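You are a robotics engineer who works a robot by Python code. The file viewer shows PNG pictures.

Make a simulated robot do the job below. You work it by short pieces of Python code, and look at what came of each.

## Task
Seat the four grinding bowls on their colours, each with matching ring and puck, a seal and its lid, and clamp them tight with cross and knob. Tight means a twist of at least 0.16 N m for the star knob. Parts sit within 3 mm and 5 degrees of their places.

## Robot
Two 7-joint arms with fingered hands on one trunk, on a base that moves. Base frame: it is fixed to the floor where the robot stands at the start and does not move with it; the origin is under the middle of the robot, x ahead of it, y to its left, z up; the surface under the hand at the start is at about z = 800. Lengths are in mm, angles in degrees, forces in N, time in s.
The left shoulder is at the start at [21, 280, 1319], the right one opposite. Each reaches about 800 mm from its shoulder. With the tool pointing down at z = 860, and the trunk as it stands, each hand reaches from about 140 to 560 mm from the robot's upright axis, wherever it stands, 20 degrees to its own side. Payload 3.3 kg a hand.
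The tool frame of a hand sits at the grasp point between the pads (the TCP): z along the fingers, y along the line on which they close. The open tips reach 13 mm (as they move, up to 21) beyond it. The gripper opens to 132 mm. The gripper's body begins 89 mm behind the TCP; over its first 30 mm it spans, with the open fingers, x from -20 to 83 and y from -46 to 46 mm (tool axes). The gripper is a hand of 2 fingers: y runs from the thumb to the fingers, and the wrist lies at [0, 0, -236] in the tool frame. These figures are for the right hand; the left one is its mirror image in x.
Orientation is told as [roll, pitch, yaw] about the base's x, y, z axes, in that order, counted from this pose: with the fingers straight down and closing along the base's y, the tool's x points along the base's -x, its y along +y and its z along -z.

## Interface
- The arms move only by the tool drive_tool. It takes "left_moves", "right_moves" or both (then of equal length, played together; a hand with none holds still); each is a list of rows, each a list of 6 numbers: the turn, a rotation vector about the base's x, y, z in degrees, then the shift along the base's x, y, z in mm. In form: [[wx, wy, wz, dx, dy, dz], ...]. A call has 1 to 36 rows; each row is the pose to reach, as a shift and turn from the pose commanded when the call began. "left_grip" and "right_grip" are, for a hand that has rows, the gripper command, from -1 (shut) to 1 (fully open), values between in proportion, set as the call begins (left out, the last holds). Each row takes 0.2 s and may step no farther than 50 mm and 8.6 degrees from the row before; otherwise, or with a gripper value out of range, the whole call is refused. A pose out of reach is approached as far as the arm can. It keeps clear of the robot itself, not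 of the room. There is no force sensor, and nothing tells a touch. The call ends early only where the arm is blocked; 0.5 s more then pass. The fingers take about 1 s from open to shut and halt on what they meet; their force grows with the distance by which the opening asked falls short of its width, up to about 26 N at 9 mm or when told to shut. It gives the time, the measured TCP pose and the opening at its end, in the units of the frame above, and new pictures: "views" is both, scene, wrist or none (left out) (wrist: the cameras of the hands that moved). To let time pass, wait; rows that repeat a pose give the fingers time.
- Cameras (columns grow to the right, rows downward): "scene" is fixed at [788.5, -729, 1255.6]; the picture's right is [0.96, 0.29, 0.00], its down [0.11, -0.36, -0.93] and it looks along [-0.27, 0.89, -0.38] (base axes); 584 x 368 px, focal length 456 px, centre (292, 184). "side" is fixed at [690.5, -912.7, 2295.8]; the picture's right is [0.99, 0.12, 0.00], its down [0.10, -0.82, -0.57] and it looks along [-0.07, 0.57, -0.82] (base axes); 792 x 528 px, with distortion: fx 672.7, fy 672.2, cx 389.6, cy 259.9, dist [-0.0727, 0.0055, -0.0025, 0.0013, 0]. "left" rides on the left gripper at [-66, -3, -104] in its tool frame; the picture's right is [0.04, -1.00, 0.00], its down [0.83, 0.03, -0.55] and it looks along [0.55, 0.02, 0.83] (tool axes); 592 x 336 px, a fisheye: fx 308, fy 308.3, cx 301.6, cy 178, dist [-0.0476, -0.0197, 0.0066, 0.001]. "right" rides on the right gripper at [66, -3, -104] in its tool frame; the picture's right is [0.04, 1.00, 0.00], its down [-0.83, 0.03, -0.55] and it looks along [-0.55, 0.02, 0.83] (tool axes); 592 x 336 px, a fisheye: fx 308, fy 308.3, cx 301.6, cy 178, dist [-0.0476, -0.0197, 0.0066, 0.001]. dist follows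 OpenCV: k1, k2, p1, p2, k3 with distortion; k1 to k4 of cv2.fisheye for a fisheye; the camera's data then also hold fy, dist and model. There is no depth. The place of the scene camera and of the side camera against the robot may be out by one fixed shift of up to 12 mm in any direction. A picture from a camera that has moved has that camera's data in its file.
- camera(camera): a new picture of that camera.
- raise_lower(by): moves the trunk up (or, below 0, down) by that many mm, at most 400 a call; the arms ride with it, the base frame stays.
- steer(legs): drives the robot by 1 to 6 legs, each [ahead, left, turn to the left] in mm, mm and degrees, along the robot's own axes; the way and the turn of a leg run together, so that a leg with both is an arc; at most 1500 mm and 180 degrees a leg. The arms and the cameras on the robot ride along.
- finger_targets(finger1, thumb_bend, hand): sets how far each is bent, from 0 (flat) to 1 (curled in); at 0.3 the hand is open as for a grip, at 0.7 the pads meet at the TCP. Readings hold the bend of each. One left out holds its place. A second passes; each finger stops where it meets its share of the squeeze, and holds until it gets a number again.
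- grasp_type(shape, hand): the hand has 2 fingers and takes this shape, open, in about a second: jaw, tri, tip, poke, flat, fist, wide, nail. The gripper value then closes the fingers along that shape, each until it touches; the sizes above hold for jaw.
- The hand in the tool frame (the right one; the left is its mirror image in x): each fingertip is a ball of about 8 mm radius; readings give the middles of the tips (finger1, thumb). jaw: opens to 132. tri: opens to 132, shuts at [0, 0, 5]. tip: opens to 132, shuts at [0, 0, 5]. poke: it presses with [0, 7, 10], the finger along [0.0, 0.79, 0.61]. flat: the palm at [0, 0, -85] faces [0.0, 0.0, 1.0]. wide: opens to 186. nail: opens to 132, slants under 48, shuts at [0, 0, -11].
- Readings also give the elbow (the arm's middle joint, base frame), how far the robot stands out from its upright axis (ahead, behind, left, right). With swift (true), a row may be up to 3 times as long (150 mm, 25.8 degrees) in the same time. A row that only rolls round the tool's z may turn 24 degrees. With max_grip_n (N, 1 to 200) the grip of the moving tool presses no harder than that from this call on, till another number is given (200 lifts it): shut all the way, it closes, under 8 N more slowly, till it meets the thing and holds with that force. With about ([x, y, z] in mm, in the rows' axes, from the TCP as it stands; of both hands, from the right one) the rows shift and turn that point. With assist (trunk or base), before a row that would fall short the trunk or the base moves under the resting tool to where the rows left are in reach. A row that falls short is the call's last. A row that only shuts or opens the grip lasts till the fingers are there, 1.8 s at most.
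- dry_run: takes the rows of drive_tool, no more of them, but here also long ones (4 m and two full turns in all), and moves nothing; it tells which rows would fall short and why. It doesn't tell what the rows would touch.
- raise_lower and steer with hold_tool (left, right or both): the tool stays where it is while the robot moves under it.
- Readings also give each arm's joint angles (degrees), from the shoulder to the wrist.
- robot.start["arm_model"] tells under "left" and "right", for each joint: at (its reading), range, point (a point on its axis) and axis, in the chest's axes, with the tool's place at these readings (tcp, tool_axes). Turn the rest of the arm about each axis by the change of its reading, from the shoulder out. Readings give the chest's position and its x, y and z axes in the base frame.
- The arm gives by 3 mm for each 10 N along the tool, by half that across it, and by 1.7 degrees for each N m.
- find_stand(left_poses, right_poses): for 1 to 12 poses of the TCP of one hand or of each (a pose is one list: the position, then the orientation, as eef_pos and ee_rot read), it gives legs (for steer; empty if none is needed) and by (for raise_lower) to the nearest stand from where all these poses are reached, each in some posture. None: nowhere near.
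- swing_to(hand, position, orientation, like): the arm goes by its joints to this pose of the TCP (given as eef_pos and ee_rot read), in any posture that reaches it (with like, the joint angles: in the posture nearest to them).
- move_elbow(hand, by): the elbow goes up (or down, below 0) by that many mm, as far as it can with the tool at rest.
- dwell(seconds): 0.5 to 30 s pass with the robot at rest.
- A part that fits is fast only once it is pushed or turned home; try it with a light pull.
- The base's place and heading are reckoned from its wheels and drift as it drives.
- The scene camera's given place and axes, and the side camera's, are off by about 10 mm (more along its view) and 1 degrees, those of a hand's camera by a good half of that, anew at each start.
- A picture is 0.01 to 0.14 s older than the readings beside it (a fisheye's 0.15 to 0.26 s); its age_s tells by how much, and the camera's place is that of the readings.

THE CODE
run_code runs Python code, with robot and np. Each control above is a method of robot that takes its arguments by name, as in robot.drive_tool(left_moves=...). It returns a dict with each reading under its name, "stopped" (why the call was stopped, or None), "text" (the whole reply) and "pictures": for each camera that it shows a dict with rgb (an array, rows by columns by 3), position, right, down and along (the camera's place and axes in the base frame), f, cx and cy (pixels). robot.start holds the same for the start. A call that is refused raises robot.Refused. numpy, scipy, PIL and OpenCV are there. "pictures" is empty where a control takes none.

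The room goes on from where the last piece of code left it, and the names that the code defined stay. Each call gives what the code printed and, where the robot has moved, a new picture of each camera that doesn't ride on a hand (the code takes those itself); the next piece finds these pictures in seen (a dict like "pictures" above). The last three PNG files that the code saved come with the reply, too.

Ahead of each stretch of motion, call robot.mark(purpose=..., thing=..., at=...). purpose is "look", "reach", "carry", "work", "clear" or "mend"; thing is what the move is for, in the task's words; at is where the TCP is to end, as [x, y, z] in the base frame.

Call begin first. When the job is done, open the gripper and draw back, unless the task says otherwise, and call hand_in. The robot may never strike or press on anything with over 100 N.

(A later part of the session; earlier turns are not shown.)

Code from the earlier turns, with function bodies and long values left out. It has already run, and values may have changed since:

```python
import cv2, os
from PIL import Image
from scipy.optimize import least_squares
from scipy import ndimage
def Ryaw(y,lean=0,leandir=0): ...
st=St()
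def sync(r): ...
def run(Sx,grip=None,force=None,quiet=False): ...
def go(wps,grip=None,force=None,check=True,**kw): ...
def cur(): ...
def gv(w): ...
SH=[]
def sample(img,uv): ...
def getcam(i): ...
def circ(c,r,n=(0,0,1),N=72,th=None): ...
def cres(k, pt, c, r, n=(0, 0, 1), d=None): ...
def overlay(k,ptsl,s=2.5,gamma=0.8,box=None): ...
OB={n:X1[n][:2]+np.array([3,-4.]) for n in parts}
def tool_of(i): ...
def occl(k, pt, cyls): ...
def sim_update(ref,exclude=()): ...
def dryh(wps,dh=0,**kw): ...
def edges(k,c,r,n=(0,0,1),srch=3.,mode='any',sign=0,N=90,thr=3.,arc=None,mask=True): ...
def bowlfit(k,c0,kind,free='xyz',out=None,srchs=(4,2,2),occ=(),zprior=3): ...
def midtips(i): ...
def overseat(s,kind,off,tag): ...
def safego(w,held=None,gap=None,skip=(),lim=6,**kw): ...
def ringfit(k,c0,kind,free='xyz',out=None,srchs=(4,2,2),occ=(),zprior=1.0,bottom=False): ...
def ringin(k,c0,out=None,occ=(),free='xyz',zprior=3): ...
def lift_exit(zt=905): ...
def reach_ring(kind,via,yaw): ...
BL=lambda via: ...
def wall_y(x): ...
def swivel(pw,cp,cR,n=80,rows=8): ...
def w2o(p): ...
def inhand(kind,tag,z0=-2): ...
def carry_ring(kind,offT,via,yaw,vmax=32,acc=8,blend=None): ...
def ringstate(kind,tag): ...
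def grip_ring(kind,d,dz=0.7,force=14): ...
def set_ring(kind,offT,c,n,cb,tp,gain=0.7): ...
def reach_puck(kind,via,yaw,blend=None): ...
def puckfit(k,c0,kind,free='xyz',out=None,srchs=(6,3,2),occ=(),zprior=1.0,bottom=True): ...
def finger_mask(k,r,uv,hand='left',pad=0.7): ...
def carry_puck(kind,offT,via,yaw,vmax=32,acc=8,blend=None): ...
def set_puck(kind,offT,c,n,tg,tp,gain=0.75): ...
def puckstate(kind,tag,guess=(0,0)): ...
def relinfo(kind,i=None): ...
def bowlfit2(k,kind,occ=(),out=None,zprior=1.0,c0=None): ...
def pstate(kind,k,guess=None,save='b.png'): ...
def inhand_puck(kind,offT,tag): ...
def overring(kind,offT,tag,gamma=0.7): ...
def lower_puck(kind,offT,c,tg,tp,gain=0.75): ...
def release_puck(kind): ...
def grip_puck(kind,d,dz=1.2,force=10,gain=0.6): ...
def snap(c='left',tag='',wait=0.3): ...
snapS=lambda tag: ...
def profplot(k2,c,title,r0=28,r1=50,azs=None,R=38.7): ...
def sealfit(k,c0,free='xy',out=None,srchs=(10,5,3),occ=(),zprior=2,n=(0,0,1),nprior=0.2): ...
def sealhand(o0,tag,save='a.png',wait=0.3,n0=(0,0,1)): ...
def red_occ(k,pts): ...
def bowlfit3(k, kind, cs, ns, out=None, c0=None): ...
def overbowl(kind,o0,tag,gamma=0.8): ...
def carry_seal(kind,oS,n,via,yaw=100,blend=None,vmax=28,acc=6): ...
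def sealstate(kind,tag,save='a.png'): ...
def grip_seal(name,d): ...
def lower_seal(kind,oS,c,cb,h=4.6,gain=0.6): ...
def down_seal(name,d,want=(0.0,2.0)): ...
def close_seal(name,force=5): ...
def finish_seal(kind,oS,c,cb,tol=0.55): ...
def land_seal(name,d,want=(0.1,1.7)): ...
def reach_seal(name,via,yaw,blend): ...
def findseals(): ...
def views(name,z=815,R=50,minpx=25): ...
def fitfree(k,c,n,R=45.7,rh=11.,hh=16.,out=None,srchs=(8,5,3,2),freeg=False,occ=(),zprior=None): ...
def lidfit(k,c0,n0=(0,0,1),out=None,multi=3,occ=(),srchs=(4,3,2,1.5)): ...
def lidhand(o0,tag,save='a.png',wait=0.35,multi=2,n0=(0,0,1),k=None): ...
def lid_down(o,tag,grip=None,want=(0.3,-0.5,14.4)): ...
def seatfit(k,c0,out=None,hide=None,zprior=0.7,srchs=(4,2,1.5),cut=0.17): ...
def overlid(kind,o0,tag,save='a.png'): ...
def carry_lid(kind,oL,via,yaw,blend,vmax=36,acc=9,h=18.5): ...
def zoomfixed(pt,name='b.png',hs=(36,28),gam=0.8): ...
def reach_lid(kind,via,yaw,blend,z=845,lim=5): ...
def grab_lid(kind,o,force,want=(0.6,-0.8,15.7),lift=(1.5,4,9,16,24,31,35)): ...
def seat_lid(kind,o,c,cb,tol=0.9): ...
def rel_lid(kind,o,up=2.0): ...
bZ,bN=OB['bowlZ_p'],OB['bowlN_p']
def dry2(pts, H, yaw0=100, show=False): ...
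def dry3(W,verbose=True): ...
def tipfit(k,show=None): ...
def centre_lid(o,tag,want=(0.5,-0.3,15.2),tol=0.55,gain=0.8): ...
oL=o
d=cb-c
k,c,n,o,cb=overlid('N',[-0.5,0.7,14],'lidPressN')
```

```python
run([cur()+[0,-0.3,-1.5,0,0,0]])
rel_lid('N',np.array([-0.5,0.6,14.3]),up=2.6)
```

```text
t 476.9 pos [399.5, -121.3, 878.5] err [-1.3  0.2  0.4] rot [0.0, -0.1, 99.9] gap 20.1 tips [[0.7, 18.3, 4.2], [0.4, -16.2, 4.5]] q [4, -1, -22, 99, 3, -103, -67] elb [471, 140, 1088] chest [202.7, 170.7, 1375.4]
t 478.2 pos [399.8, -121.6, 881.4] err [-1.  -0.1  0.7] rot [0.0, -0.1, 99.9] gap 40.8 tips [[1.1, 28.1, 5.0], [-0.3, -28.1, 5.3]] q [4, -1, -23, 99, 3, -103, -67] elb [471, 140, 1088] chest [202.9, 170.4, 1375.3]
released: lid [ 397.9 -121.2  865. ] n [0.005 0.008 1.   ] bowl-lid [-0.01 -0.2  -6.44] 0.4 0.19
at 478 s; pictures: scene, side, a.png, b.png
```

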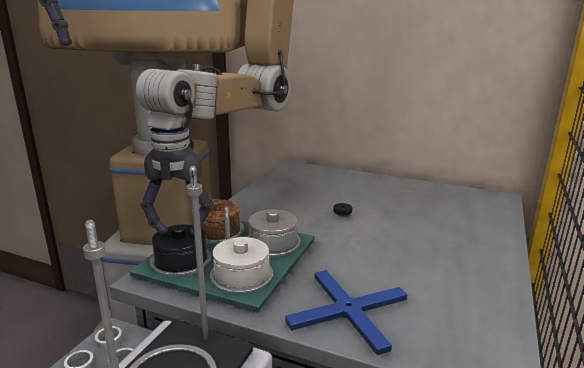

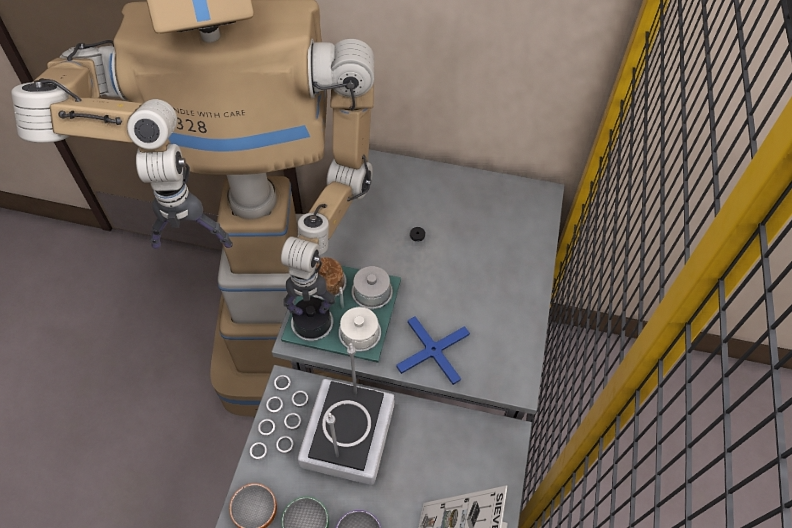

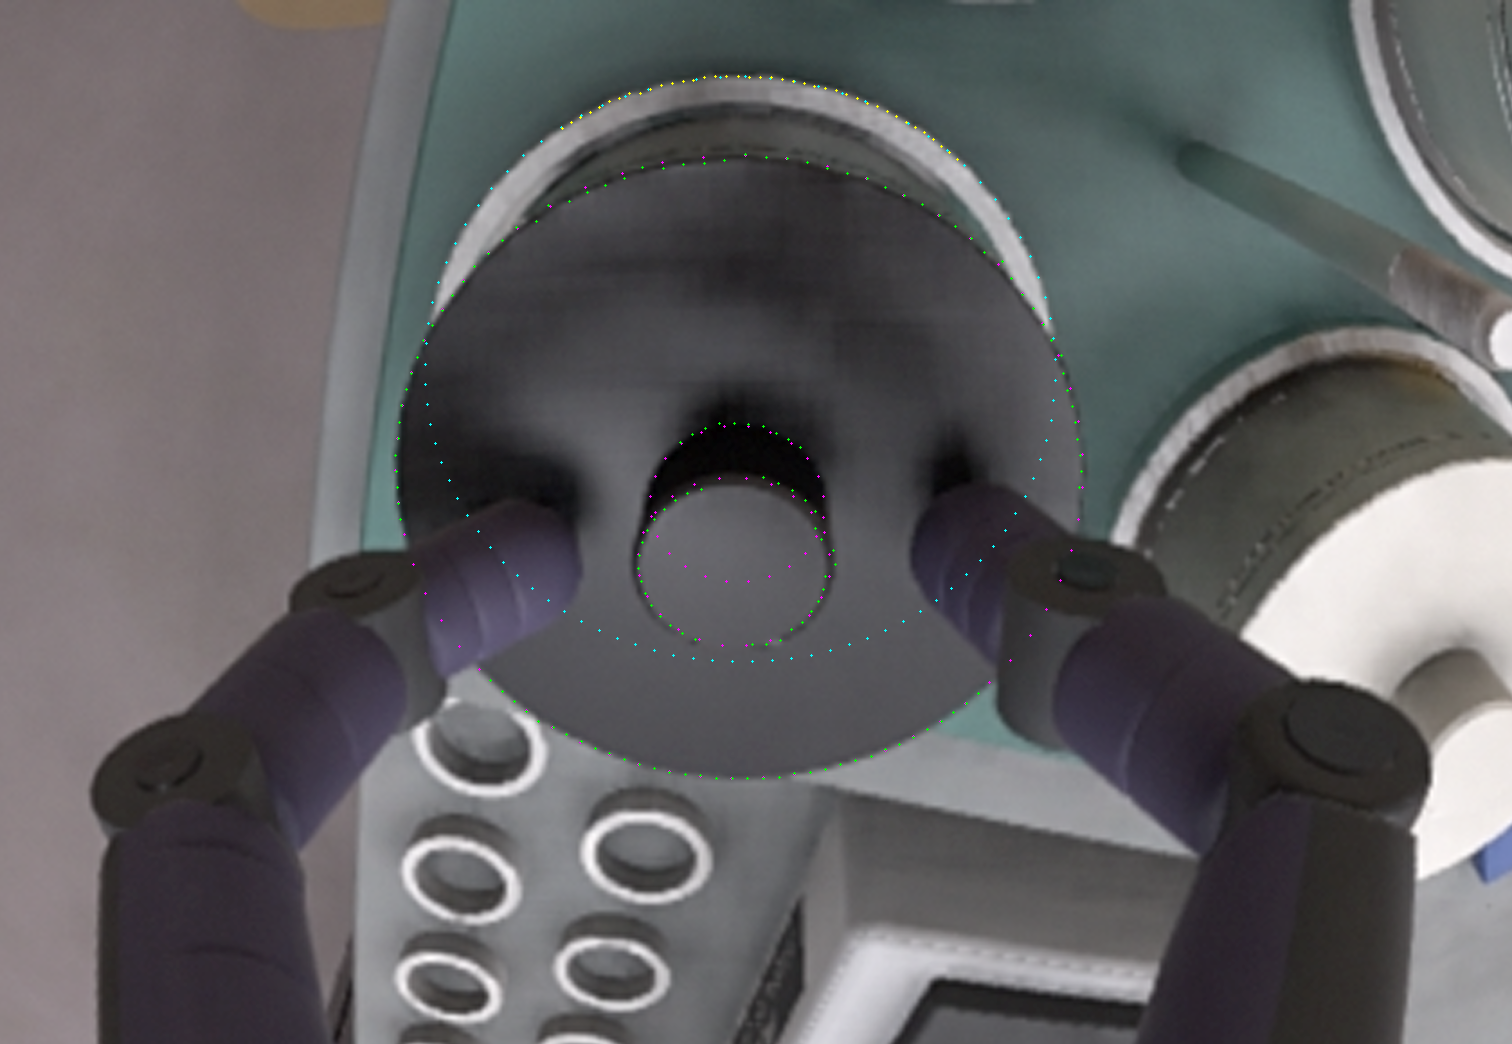

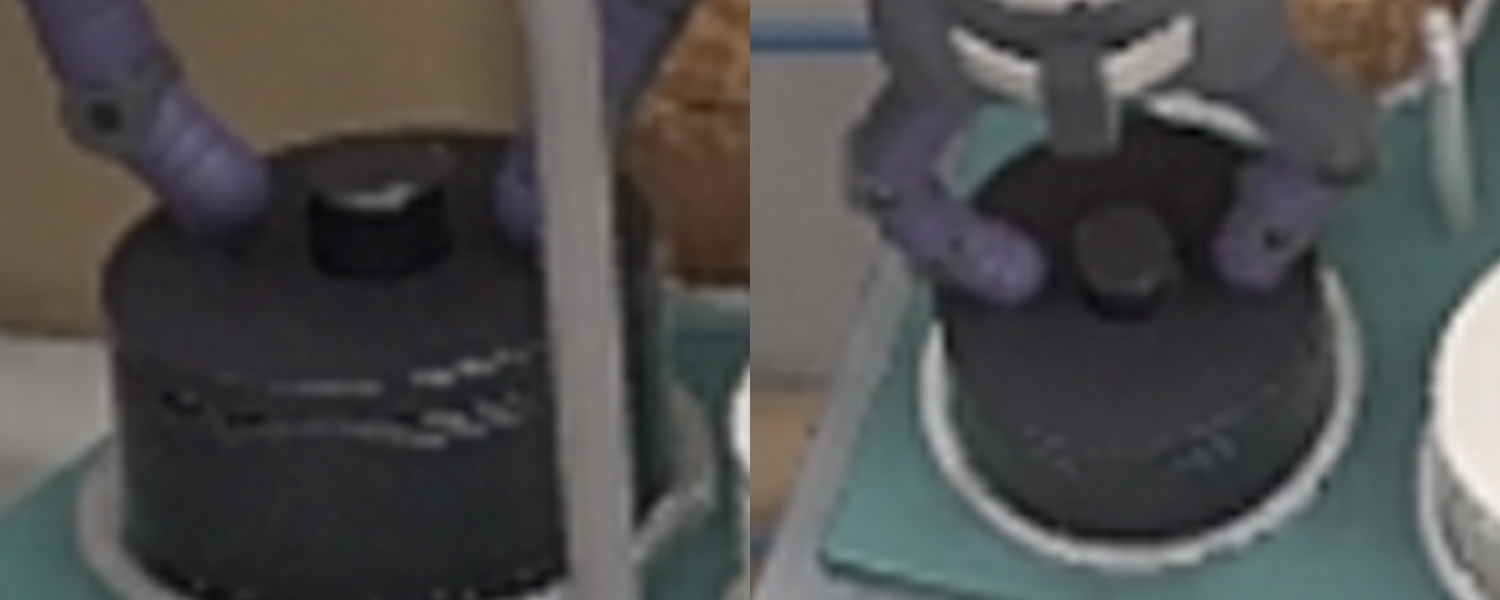

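```python
def Rc(a,n):
    n=np.array(n,float); n/=np.linalg.norm(n); u=np.array([np.cos(np.radians(a)),np.sin(np.radians(a)),0]); u-=(u@n)*n; u/=np.linalg.norm(u); return np.c_[u,np.cross(n,u),n]
def cross_model(w,L,hub=21.):
    # points (local xy), outward normals, kind: 0 side, 1 end
    P=[];N=[];K=[]
    for j in range(4):
        a=np.array([np.cos(j*np.pi/2),np.sin(j*np.pi/2)]); b=np.array([-a[1],a[0]])
        for s in (1,-1):
            for t in np.arange(hub+4,L-3,3.): P.append(a*t+b*s*w); N.append(b*s); K.append(0)
        for t in np.arange(-w+3,w-2.9,2.): P.append(a*L+b*t); N.append(a); K.append(1)
    return np.array(P),np.array(N),np.array(K)
def line_edges(k,Pw,Nw,srch,thr=3.,mask=True):
    uv=k.proj(Pw); nr=k.proj(Pw+0.5*Nw)-uv; Tw=np.cross(Nw,[0,0,1.]); tg=k.proj(Pw+0.5*Tw)-uv; tg/=np.linalg.norm(tg,axis=1)[:,None]
    nn=np.c_[-tg[:,1],tg[:,0]]; nn*=np.sign(np.sum(nn*nr,1))[:,None]
    ss=np.arange(-srch-3,srch+3.01,0.25); img=k.rgb.astype(np.float32)
    prof=np.mean([sample(img,uv[:,None]+ss[None,:,None]*nn[:,None]+o*tg[:,None]) for o in(-1,0,1)],0)
    gr=ndimage.gaussian_filter1d(prof,2,axis=1,order=1)*4; g=np.linalg.norm(gr,axis=2)/1.732
    # the inner side must be the bright blue top
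    inner=np.roll(prof,8,axis=1); blue=(inner[...,2]-inner[...,0]>25)&(inner[...,2]>0.72*np.percentile(prof[:,:8,2],60)); g2=g*np.where(blue,1,0.25)
    w=g2*np.exp(-0.5*(ss/(1.2*srch))**2); w[:,:12]=-1; w[:,-12:]=-1; i=w.argmax(1); ar=np.arange(len(uv))
    for _ in range(4): i=np.clip(i+np.where(g[ar,i+1]>g[ar,i],1,np.where(g[ar,i-1]>g[ar,i],-1,0)),8,len(ss)-9)
    a,b,c=g[ar,i-1],g[ar,i],g[ar,i+1]; off=ss[i]+0.25*np.clip(0.5*(a-c)/np.minimum(a-2*b+c,-1e-6),-1,1); pt=uv+off[:,None]*nn; H,Wd=k.rgb.shape[:2]
    ok=(b>thr)&blue[ar,i]&(i>11)&(i<len(ss)-12)&(pt[:,0]>3)&(pt[:,0]<Wd-3)&(pt[:,1]>3)&(pt[:,1]<H-3)
    if k.model=='fisheye':
        ok&=np.hypot(pt[:,0]-k.cx,pt[:,1]-k.cy)<290
        if mask: ok&=~finger_mask(k,SH[k.id]['r'],pt,'left')
    return pt,ok
CW,CL,CH=12.,112.,4.9
def crossfit(k,c,a,n=(0,0,1),free='xya',out=None,srchs=(6,3,2),occ=(),hole=True,zprior=5):
    x=np.r_[c,a,n[0]/n[2],n[1]/n[2],CW,CL,CH].astype(float); x0=x.copy()
    sig=np.array([50,50,zprior if 'z' in free else 1e-3,30,*([0.3]*2 if 'n' in free else [1e-5]*2),*([3,8,2] if 'g' in free else [1e-3]*3)])
    for s in srchs:
        P,N,K=cross_model(x[6],x[7]); R=Rc(x[3],np.r_[x[4:6],1]); Pw=x[:3]+P@R[:,:2].T
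        pt,ok=line_edges(k,Pw,N@R[:,:2].T,s)
        if len(occ): ok&=~occl(k,pt,occ)
        pt,N,K=pt[ok],N[ok],K[ok]; d=k.ray(pt)
        ph=edges(k,x[:3],x[8],R[:,2],srch=min(s,3),sign=1,N=40) if hole else np.zeros((0,2))
        if len(ph) and len(occ): ph=ph[~occl(k,ph,occ)]
        dh=k.ray(ph) if len(ph) else None
        def rr(x):
            R=Rc(x[3],np.r_[x[4:6],1]); t=((x[:3]-k.t)@R[:,2])/(d@R[:,2]); q=((k.t+t[:,None]*d-x[:3])@R)[:,:2]
            r1=np.sum(q*N,1)-np.where(K==0,x[6],x[7])
            return np.r_[r1,cres(k,ph,x[:3],x[8],R[:,2],d=dh) if len(ph) else []]
        x=least_squares(lambda x: np.r_[rr(x)/0.35,3*(x-x0)/sig],x,loss='soft_l1').x
    R=Rc(x[3],np.r_[x[4:6],1])
    if out is not None:
        P,N_,_=cross_model(x[6],x[7]); out+=[(k.proj(x[:3]+P@R[:,:2].T),(255,0,255)),(pt,(0,255,0)),(k.proj(circ(x[:3],x[8],R[:,2],N=24)),(255,0,255)),(ph,(0,255,0))]
    return x,len(pt),round(float(np.median(np.abs(rr(x)))*1.48),2)
ims=[]
for tag in ('raiseLidN','liftLidZ2','lidOverZ','B0'):
    i=[j for j,s in enumerate(SH) if s['tag']==tag and s['c']=='left'][0]; k=getcam(i); best=None
    for a0 in (20,25,30,35):
        out=[]
        try: r_=crossfit(k,[707,-160,813],a0,free='xyag',out=out,srchs=(8,5,3,2),hole=(tag!='x'))
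        except Exception as e: continue
        if best is None or r_[1]/(r_[2]+0.3)>best[0][1]/(best[0][2]+0.3): best=(r_,out)
    print(tag,best[0][0].round(2),best[0][1:]); ims.append(overlay(k,best[1],s=1.35))
Image.fromarray(np.vstack([np.hstack(ims[:2]),np.hstack(ims[2:])])).save('a.png')
```

```text
raiseLidN [ 706.59 -161.89  813.     37.19   -0.     -0.     11.46  101.9     4.56] (140, 0.2)
liftLidZ2 [ 705.32 -161.82  813.     37.09    0.     -0.     11.5   101.57    3.99] (157, 0.14)
lidOverZ [ 704.33 -161.44  813.     37.15   -0.     -0.     11.39  100.31    4.04] (198, 0.21)
B0 [ 707.43 -161.59  813.     37.27    0.     -0.     11.5   100.54    4.46] (194, 0.21)
at 478 s; pictures: a.png
```

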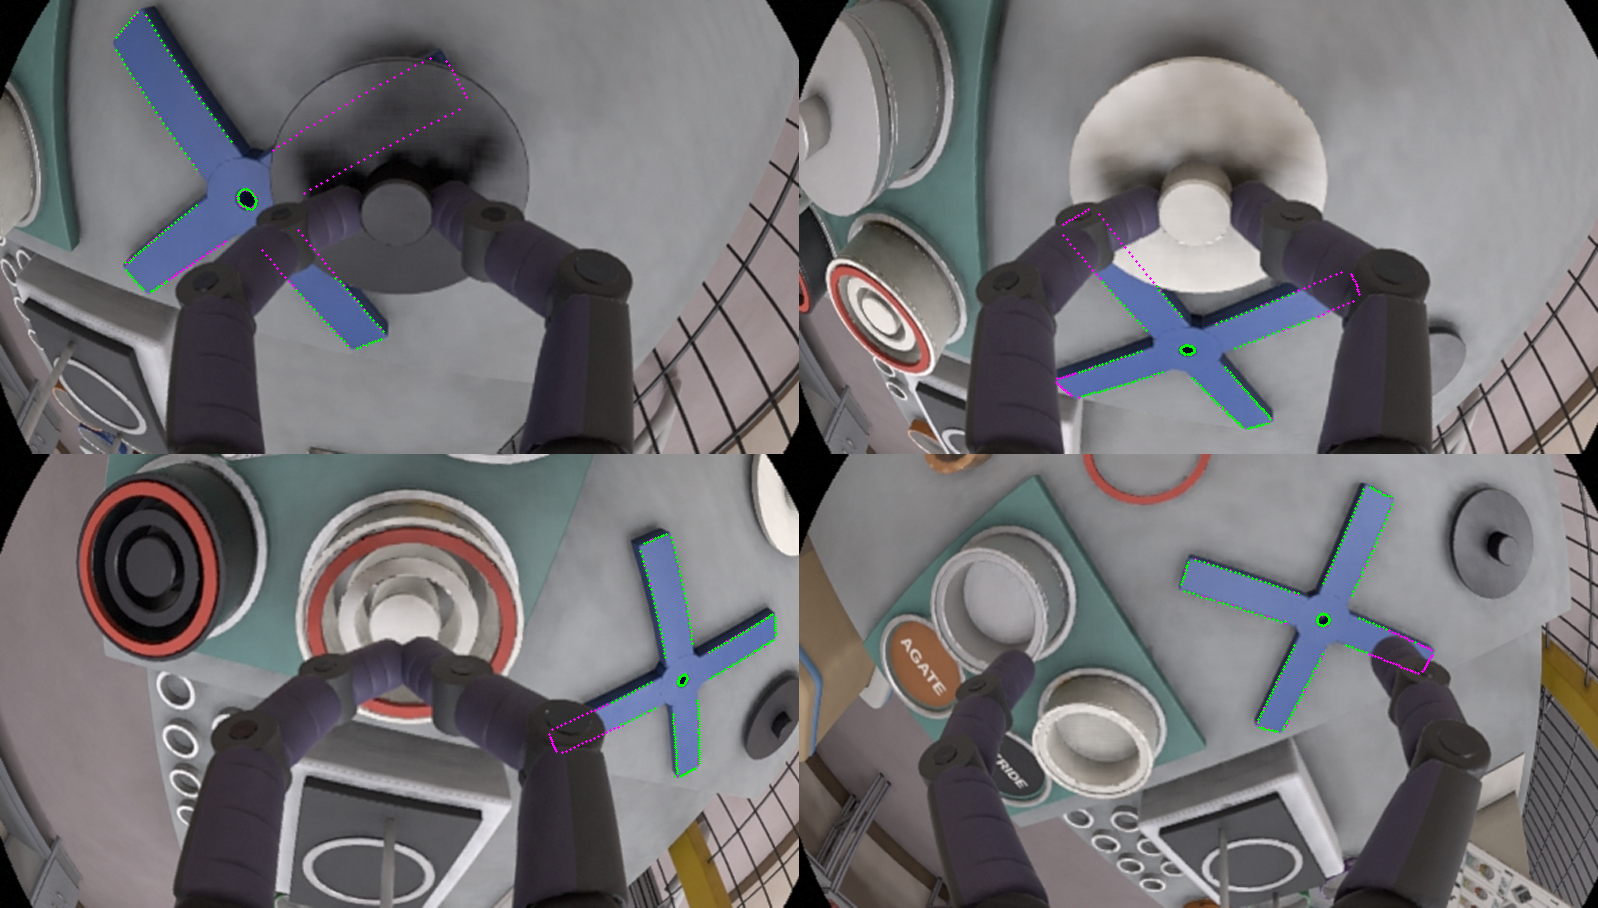

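```python
ims=[]
for tag in ('lidOverN','lidInN','lidOverA','sealOverN','lidOverS','lidRelA'):
    i=[j for j,s in enumerate(SH) if s['tag']==tag and s['c']=='left'][-1]; k=getcam(i)
    # unwrap: vertical plane through the post, facing the camera
    c=np.array([469.,-69.]); v=c-k.t[:2]; v/=np.linalg.norm(v); t=np.array([v[1],-v[0]])
    U,Z=np.meshgrid(np.arange(-13,13,0.1),np.arange(920,812,-0.1)); P=np.c_[c[0]+U.ravel()*t[0],c[1]+U.ravel()*t[1],Z.ravel()]
    uv=k.proj(P).reshape(*U.shape,2); im=np.clip(sample(k.rgb.astype(np.float32),uv),0,255).astype(np.uint8).copy()
    for z in range(820,921,10): cv2.line(im,(0,int((920-z)*10)),(14,int((920-z)*10)),(255,255,0),1); cv2.putText(im,str(z),(16,int((920-z)*10)+4),0,0.4,(255,255,0),1)
    for u in (-4,0,4): im[::12,int((u+13)*10)]=(0,255,0)
    cv2.putText(im,tag,(60,20),0,0.6,(0,255,0),1); ims.append(im); print(tag,k.t.round(1),round(np.degrees(np.arctan2(v[1],v[0]))))
Image.fromarray(np.hstack(ims)).save('a.png')
```

```text
lidOverN [ 392.2  -58.7 1003.8] -8
lidInN [394.4 -58.1 998.5] -8
lidOverA [ 368.5   47.4 1007.5] -49
sealOverN [397.5 -57.4 992.1] -9
lidOverS [ 531.8   50.3 1006.1] -118
lidRelA [366.2  49.1 995.3] -49
at 478 s; pictures: a.png
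```

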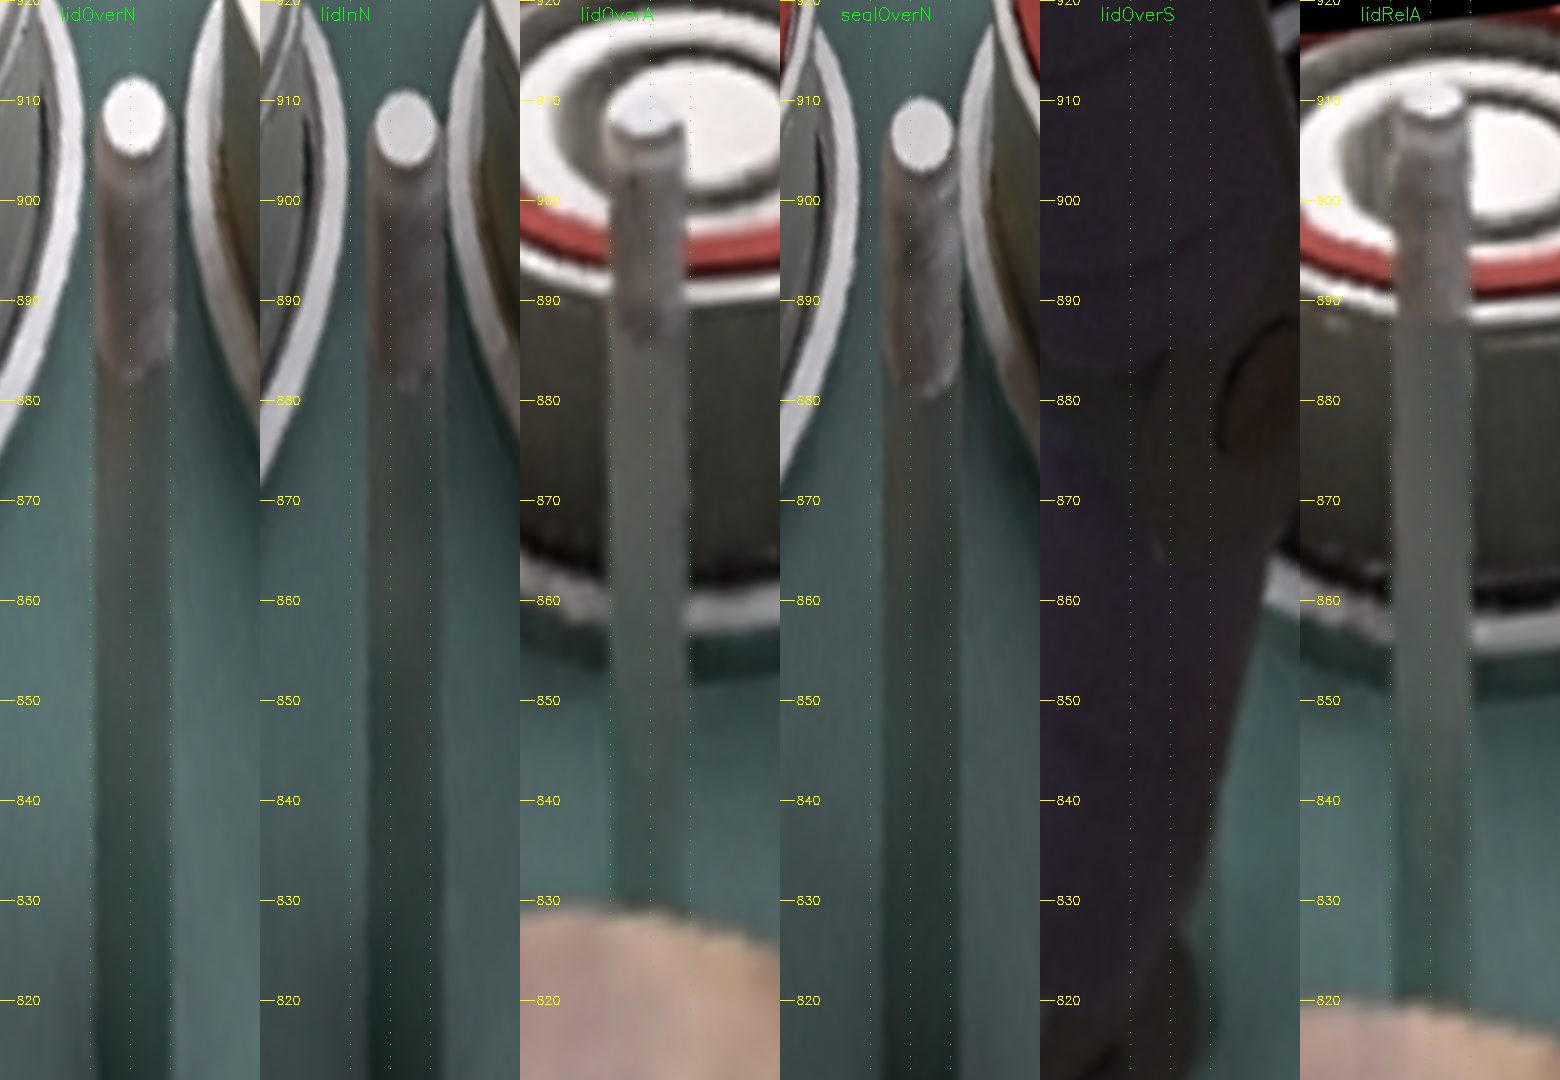

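```python
OB['cross']=np.array([706.,-161.7]); OB['post']=np.array([468.8,-69.2]); pC=OB['cross']; pP=OB['post']; print(st.r['chest position'])
for dh in (0,25,-25):
    W=[(*st.p[:2],912,100),(470,-160,912,100),(600,-165,905+dh,92),(*pC,850+dh,82),(*pC,812+dh,82),(*pC,850+dh,82),(640,-140,928+dh,82),(480,-100,930+dh,82),(*pP,925+dh,82),(*pP,893+dh,82),(*pP,930+dh,82)]
    print(dh,dry3(W,verbose=False)[:200])
```

```text
[202.9, 170.4, 1375.3]
0 every row is in reach
25 left hand would fall short: row 17, 18, 19, 20, 21, 22, 24 (row 17: joint 6 at its end (1 is at the shoulder); short by 31.0 mm and 0.0 degrees; another posture of the arm reaches the last pose; with 
-25 every row is in reach
at 478 s; pictures: scene, side
```

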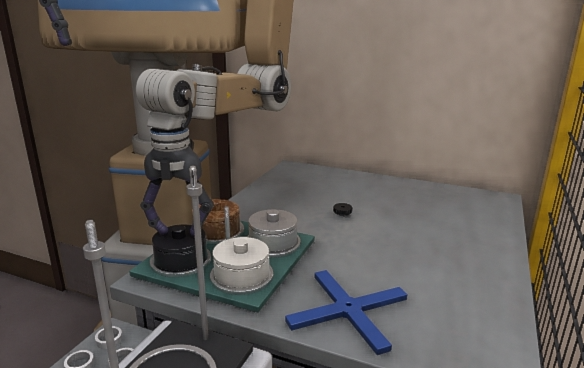

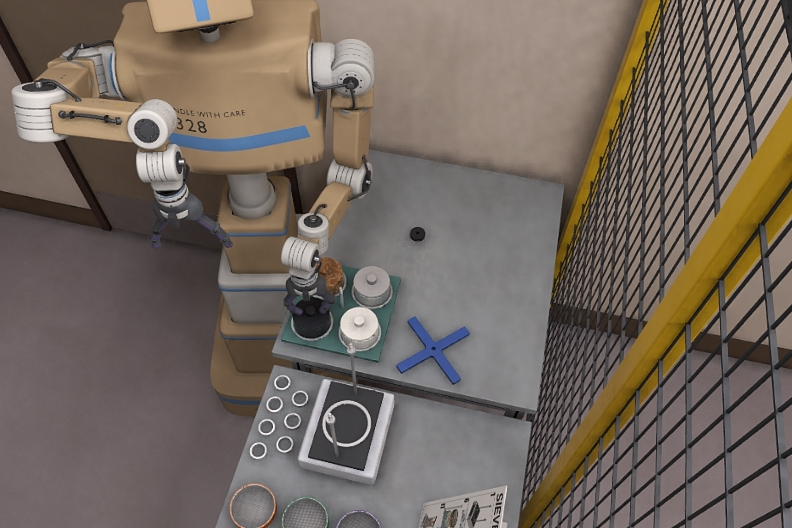

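```python
print(dry3([(*st.p[:2],912,100),(470,-160,912,100),(600,-165,905-38,92),(*pC,850-38,82),(*pC,812-38,82)],verbose=False)[:200])
robot.mark(purpose='clear',thing='nitride lid',at=[*st.p[:2],908])
r=robot.raise_lower(by=27); sync(r); print(st.p,st.yaw,st.tilt,r['chest position']); st.yaw=100.; st.tilt=np.zeros(2)
robot.mark(purpose='reach',thing='cross',at=[*pC,814])
w=[(450,-160,913,99),(600,-165,908,90),(*pC,860,82.2),(*pC,838,82.2)]
safego(w,gap=58,skip=['bowlN_p','cross'],blend=[30,50,22],grip=gv(56),force=200)
CW,CL,CH=11.5,101.,4.5
def crosshand(o0,a0,tag,free='xyzan',save='a.png',wait=0.4,srchs=(5,3,2),k=None,n0=(0,0,1)):
    k=k or snap(tag=tag,wait=wait); tp,tR=tool_of(k.id); out=[]
    x,N,e=crossfit(k,tp+tR@np.array(o0,float),a0,n=n0,free=free,out=out,srchs=srchs,zprior=15); o=tR.T@(x[:3]-tp)
    print(tag,'cross',x[:3].round(2),'ang',x[3].round(2),'n',x[4:6].round(4),'geom',x[6:].round(2),'in tool',o.round(2),N,e)
    if save: Image.fromarray(overlay(k,out,s=2.6)).save(save)
    return k,x,o,out
k,x,o,out=crosshand([0,0,25],37.2,'hoverCross',srchs=(8,5,3,2))
```

```text
every row is in reach
[ 401.5 -122.5  906.2] 99.99973819994763 [ 0.31280692 -0.04638682] [201.5, 170.0, 1401.4]
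t 482.5 pos [706.3, -162.9, 839.9] err [ 0.3 -1.2  1.9] rot [0.1, 0.5, 82.3] gap 55.5 tips [[-0.4, 35.0, 5.4], [-0.1, -36.2, 5.3]] q [22, 15, 24, 54, -23, -79, -109] elb [580, 64, 1155] chest [202.0, 171.7, 1402.1]
hoverCross cross [ 706.01 -163.15  813.41] ang 37.04 n [ 0.0027 -0.004 ] geom [ 11.5 101.    4.5] in tool [-0.65 -0.7  26.01] 178 0.46
at 483 s; pictures: scene, side, a.png
```

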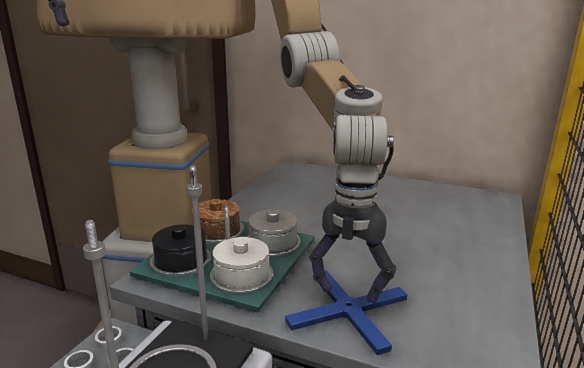

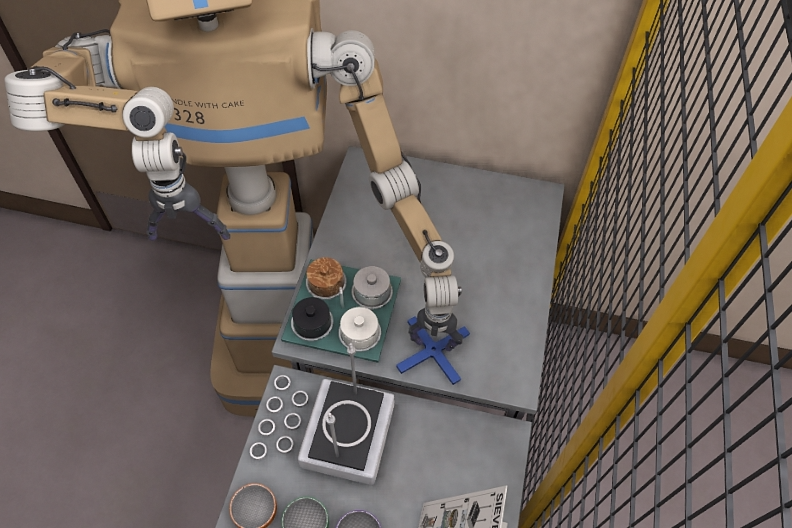

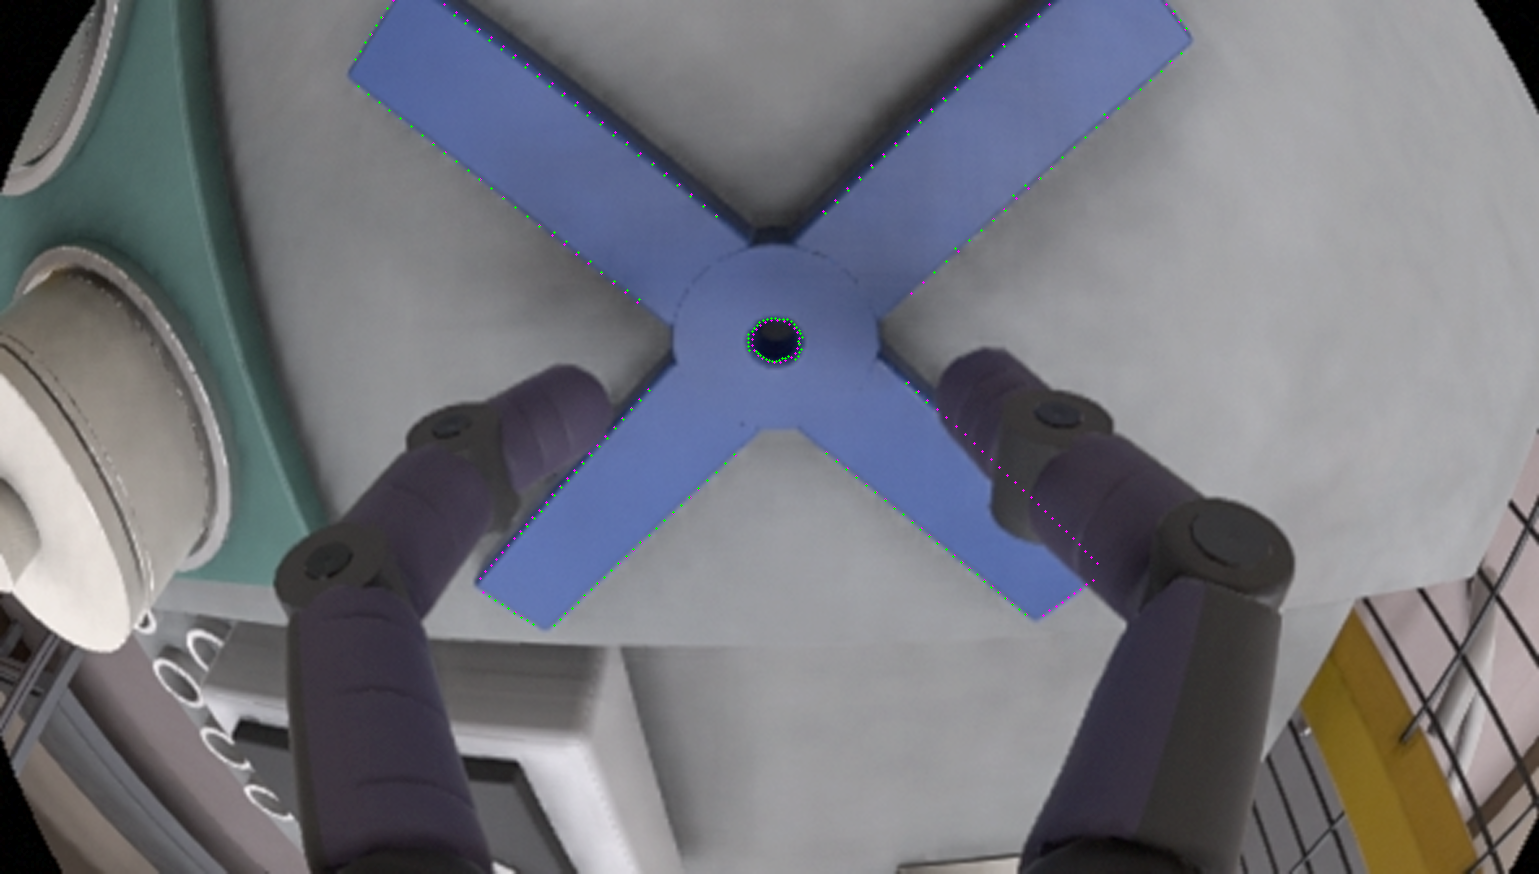

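```python
x2,N,e=crossfit(k,x[:3],x[3],free='xyang',srchs=(3,2)); print(x2.round(2),N,e)
R=Rc(x2[3],np.r_[x2[4:6],1]); c=x2[:3]; o2=[]
for r_,dz,col in ((5,0,(0,255,0)),(5,-10,(255,255,0)),(5,-12,(255,0,0)),(19.5,0,(0,255,0)),(19.5,-10,(255,255,0)),(19.5,-12,(255,0,0))):
    o2.append((k.proj(circ(c+dz*R[:,2],r_,R[:,2],N=24 if r_<10 else 90)),col))
Image.fromarray(overlay(k,o2,s=14,box=(245,75,350,175),gamma=0.6)).save('a.png')
# side faces of the two near arms
for j,s in ((0,1),(1,-1),(3,1),(2,-1)):
    a=np.array([np.cos(j*np.pi/2),np.sin(j*np.pi/2)]); b=np.array([-a[1],a[0]]); dz=np.arange(4,-22,-0.5)
    pr=np.mean([sample(k.rgb.astype(np.float32),k.proj(c+R[:,:2]@(a*t+b*s*x2[6])+dz[:,None]*R[:,2])) for t in np.arange(35,70,3)],0)
    print(j,[int(v) for v in (pr[:,2]-pr[:,0])[::2]])
```

```text
[ 705.92 -163.41  813.41   37.14   -0.01   -0.     11.27  101.41    5.17] 180 0.16
0 [54, 54, 53, 51, 48, 44, 39, 34, 28, 23, 19, 15, 13, 11, 10, 9, 8, 6, 5, 4, 3, 2, 1, 0, 0, 0]
1 [59, 59, 59, 58, 56, 53, 47, 40, 33, 26, 22, 19, 17, 16, 14, 13, 10, 8, 6, 4, 3, 3, 2, 2, 2, 2]
3 [13, 11, 11, 11, 10, 10, 10, 10, 10, 10, 10, 9, 9, 9, 9, 9, 9, 9, 9, 9, 8, 8, 8, 8, 8, 7]
2 [76, 74, 72, 68, 63, 57, 51, 45, 38, 32, 27, 22, 19, 17, 15, 14, 13, 13, 12, 12, 12, 11, 11, 11, 11, 11]
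at 483 s; pictures: a.png
```

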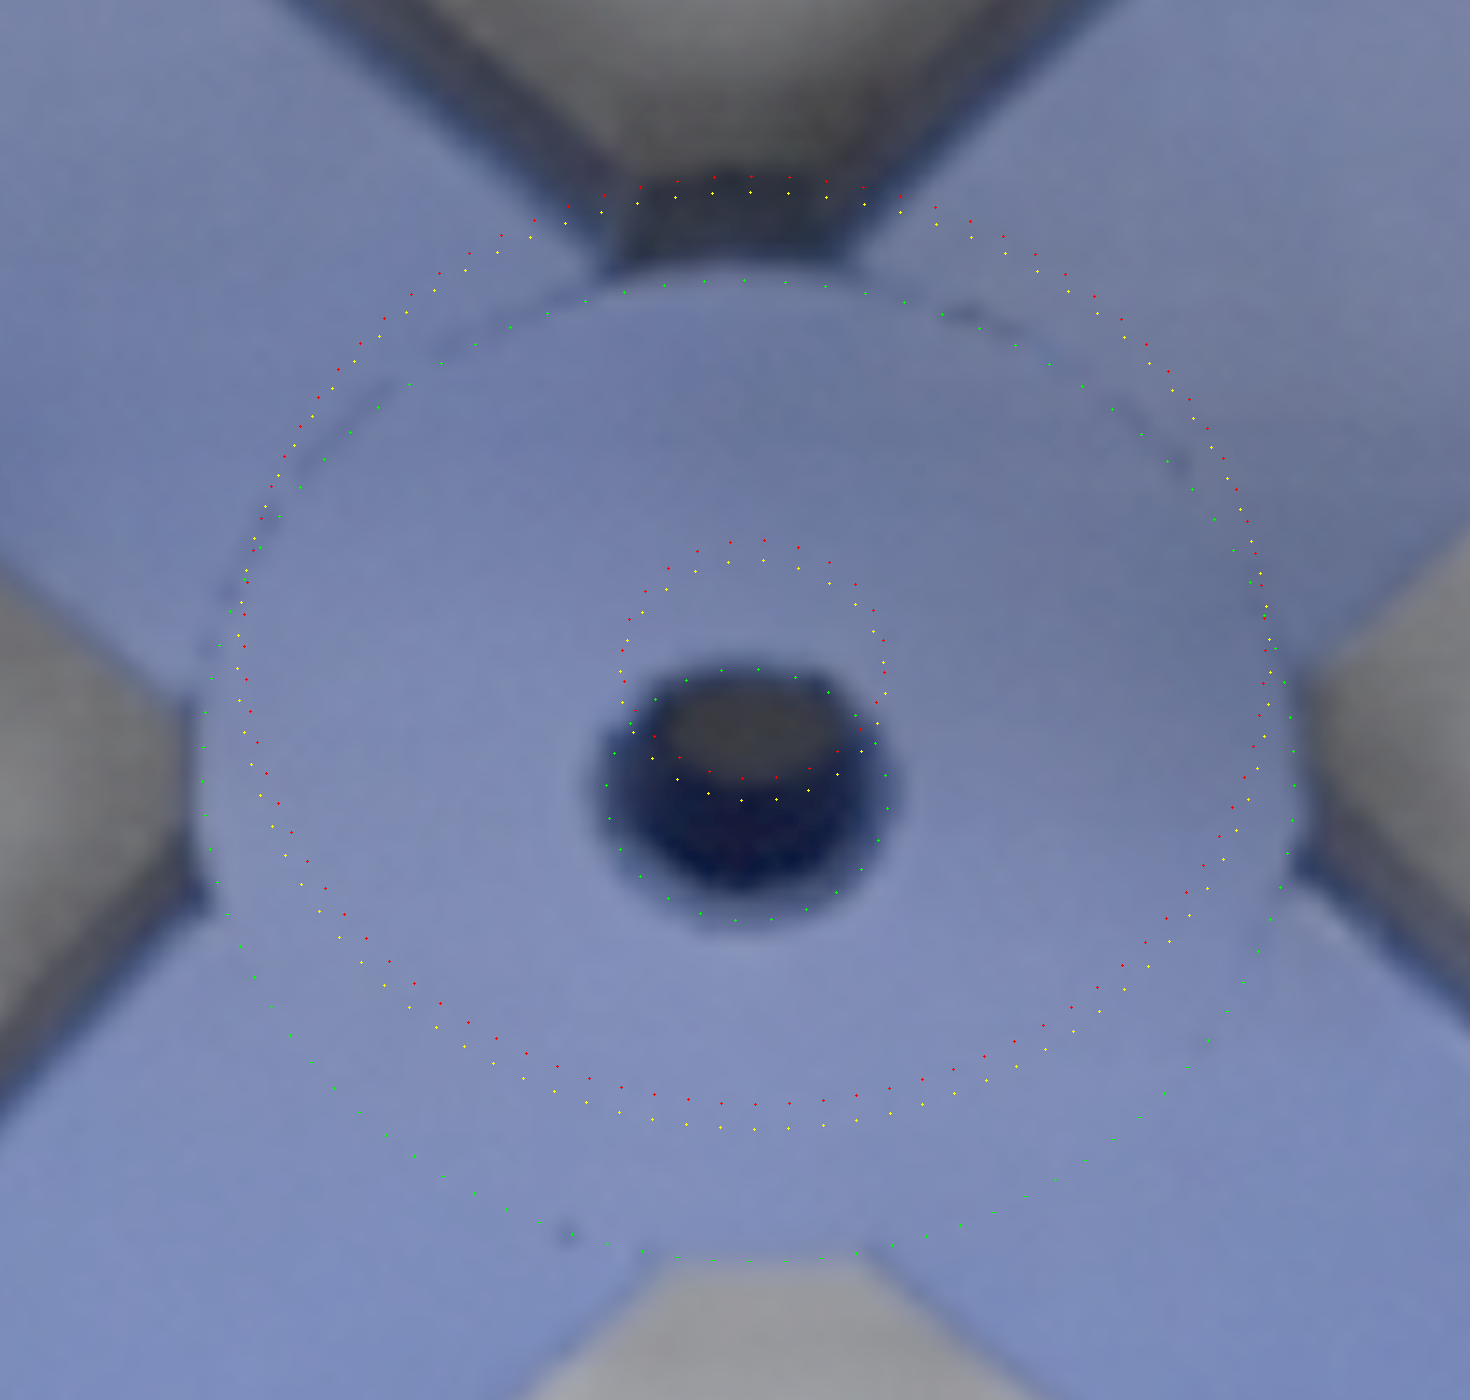

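```python
CW,CL,CH=11.3,101.4,5.15
tp,tR=tool_of(k.id); o=tR.T@(x2[:3]-tp); print(o)
d=Ryaw(st.yaw)@(o-np.array([0.6,-0.4,1.7])); t=st.p+[0.7*d[0],0.7*d[1],d[2]]; print(t); y=82.1
go([(*t[:2],t[2]+10,y),(*t,y)],vmax=9,acc=4,vend=2,blend=8)
k,x,o,out=crosshand([0.6,-0.4,1.7],37.1,'atCross',wait=0.6)
```

```text
[-0.37813815 -0.64979601 26.01044599]
[ 706.26616341 -161.04536906  813.68955401]
t 483.9 pos [706.7, -161.3, 814.2] err [ 0.4 -0.3  0.5] rot [0.1, 0.5, 82.3] gap 55.5 tips [[-0.4, 35.0, 5.4], [-0.1, -36.2, 5.3]] q [24, 17, 20, 45, -20, -71, -110] elb [589, 60, 1158] chest [202.2, 171.7, 1402.1]
atCross cross [ 704.93 -162.96  813.35] ang 37.16 n [-0.0026 -0.0014] geom [ 11.3  101.4    5.15] in tool [ 1.59 -0.42  2.63] 168 0.15
at 484 s; pictures: scene, side, a.png
```

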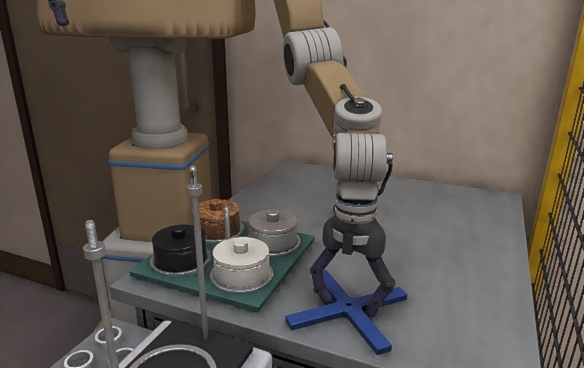

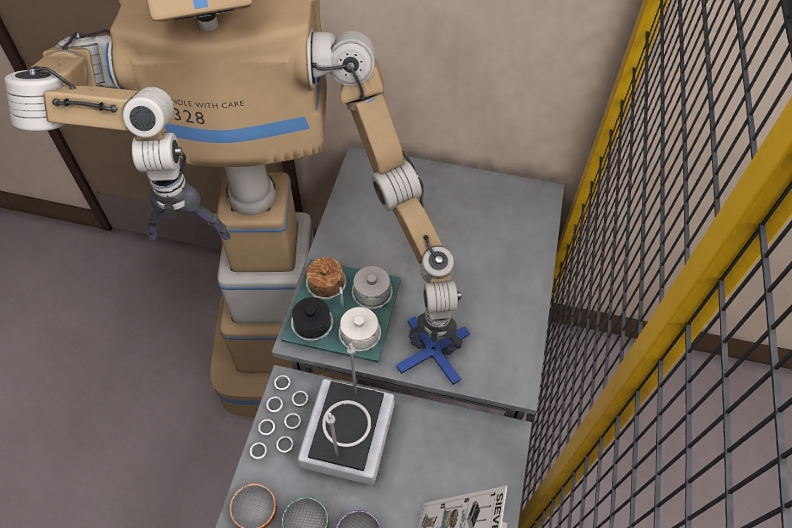

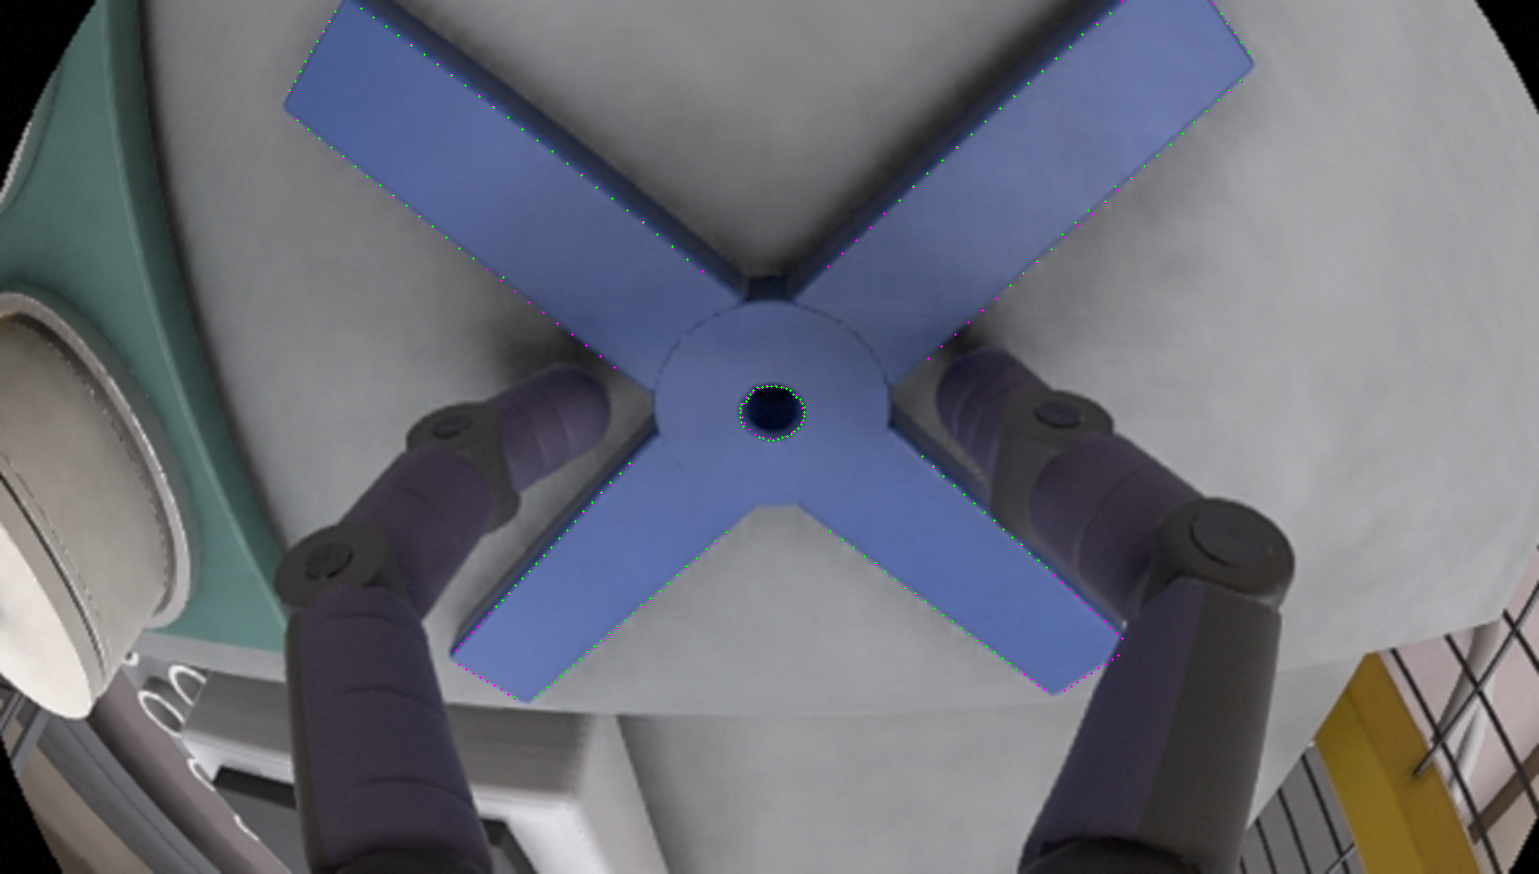

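```python
d=Ryaw(st.yaw)@np.array([0.6,0,1.5]); run([cur()+[*d,0,0,0]])
k,x,o,out=crosshand([1,-0.4,1.3],37.1,'atCross2',wait=0.7,save=None)
run([cur()],grip=-1,force=14)
k,x,o,out=crosshand(o,37.1,'gripCross',wait=0.5)
```

```text
t 484.5 pos [706.0, -160.5, 814.2] err [-0.2  1.1  2. ] rot [0.1, 0.5, 82.3] gap 55.5 tips [[-0.4, 35.0, 5.4], [-0.1, -36.2, 5.3]] q [24, 17, 20, 44, -20, -71, -110] elb [588, 56, 1161] chest [202.0, 171.9, 1402.2]
atCross2 cross [ 706.57 -162.94  815.2 ] ang 37.21 n [-0.0028 -0.0017] geom [ 11.3  101.4    5.15] in tool [ 1.1  -1.07  0.66] 171 0.15
t 485.6 pos [705.5, -160.8, 814.6] err [-0.7  0.8  2.4] rot [0.2, 0.5, 82.3] gap 39.9 tips [[0.2, 26.6, 5.4], [0.4, -30.1, 5.3]] q [24, 17, 20, 44, -20, -71, -110] elb [588, 56, 1161] chest [201.7, 171.9, 1402.2]
gripCross cross [ 705.07 -162.65  815.36] ang 37.38 n [-0.0034 -0.0014] geom [ 11.3  101.4    5.15] in tool [ 0.71 -0.04  0.93] 150 0.18
at 486 s; pictures: scene, side, a.png
```

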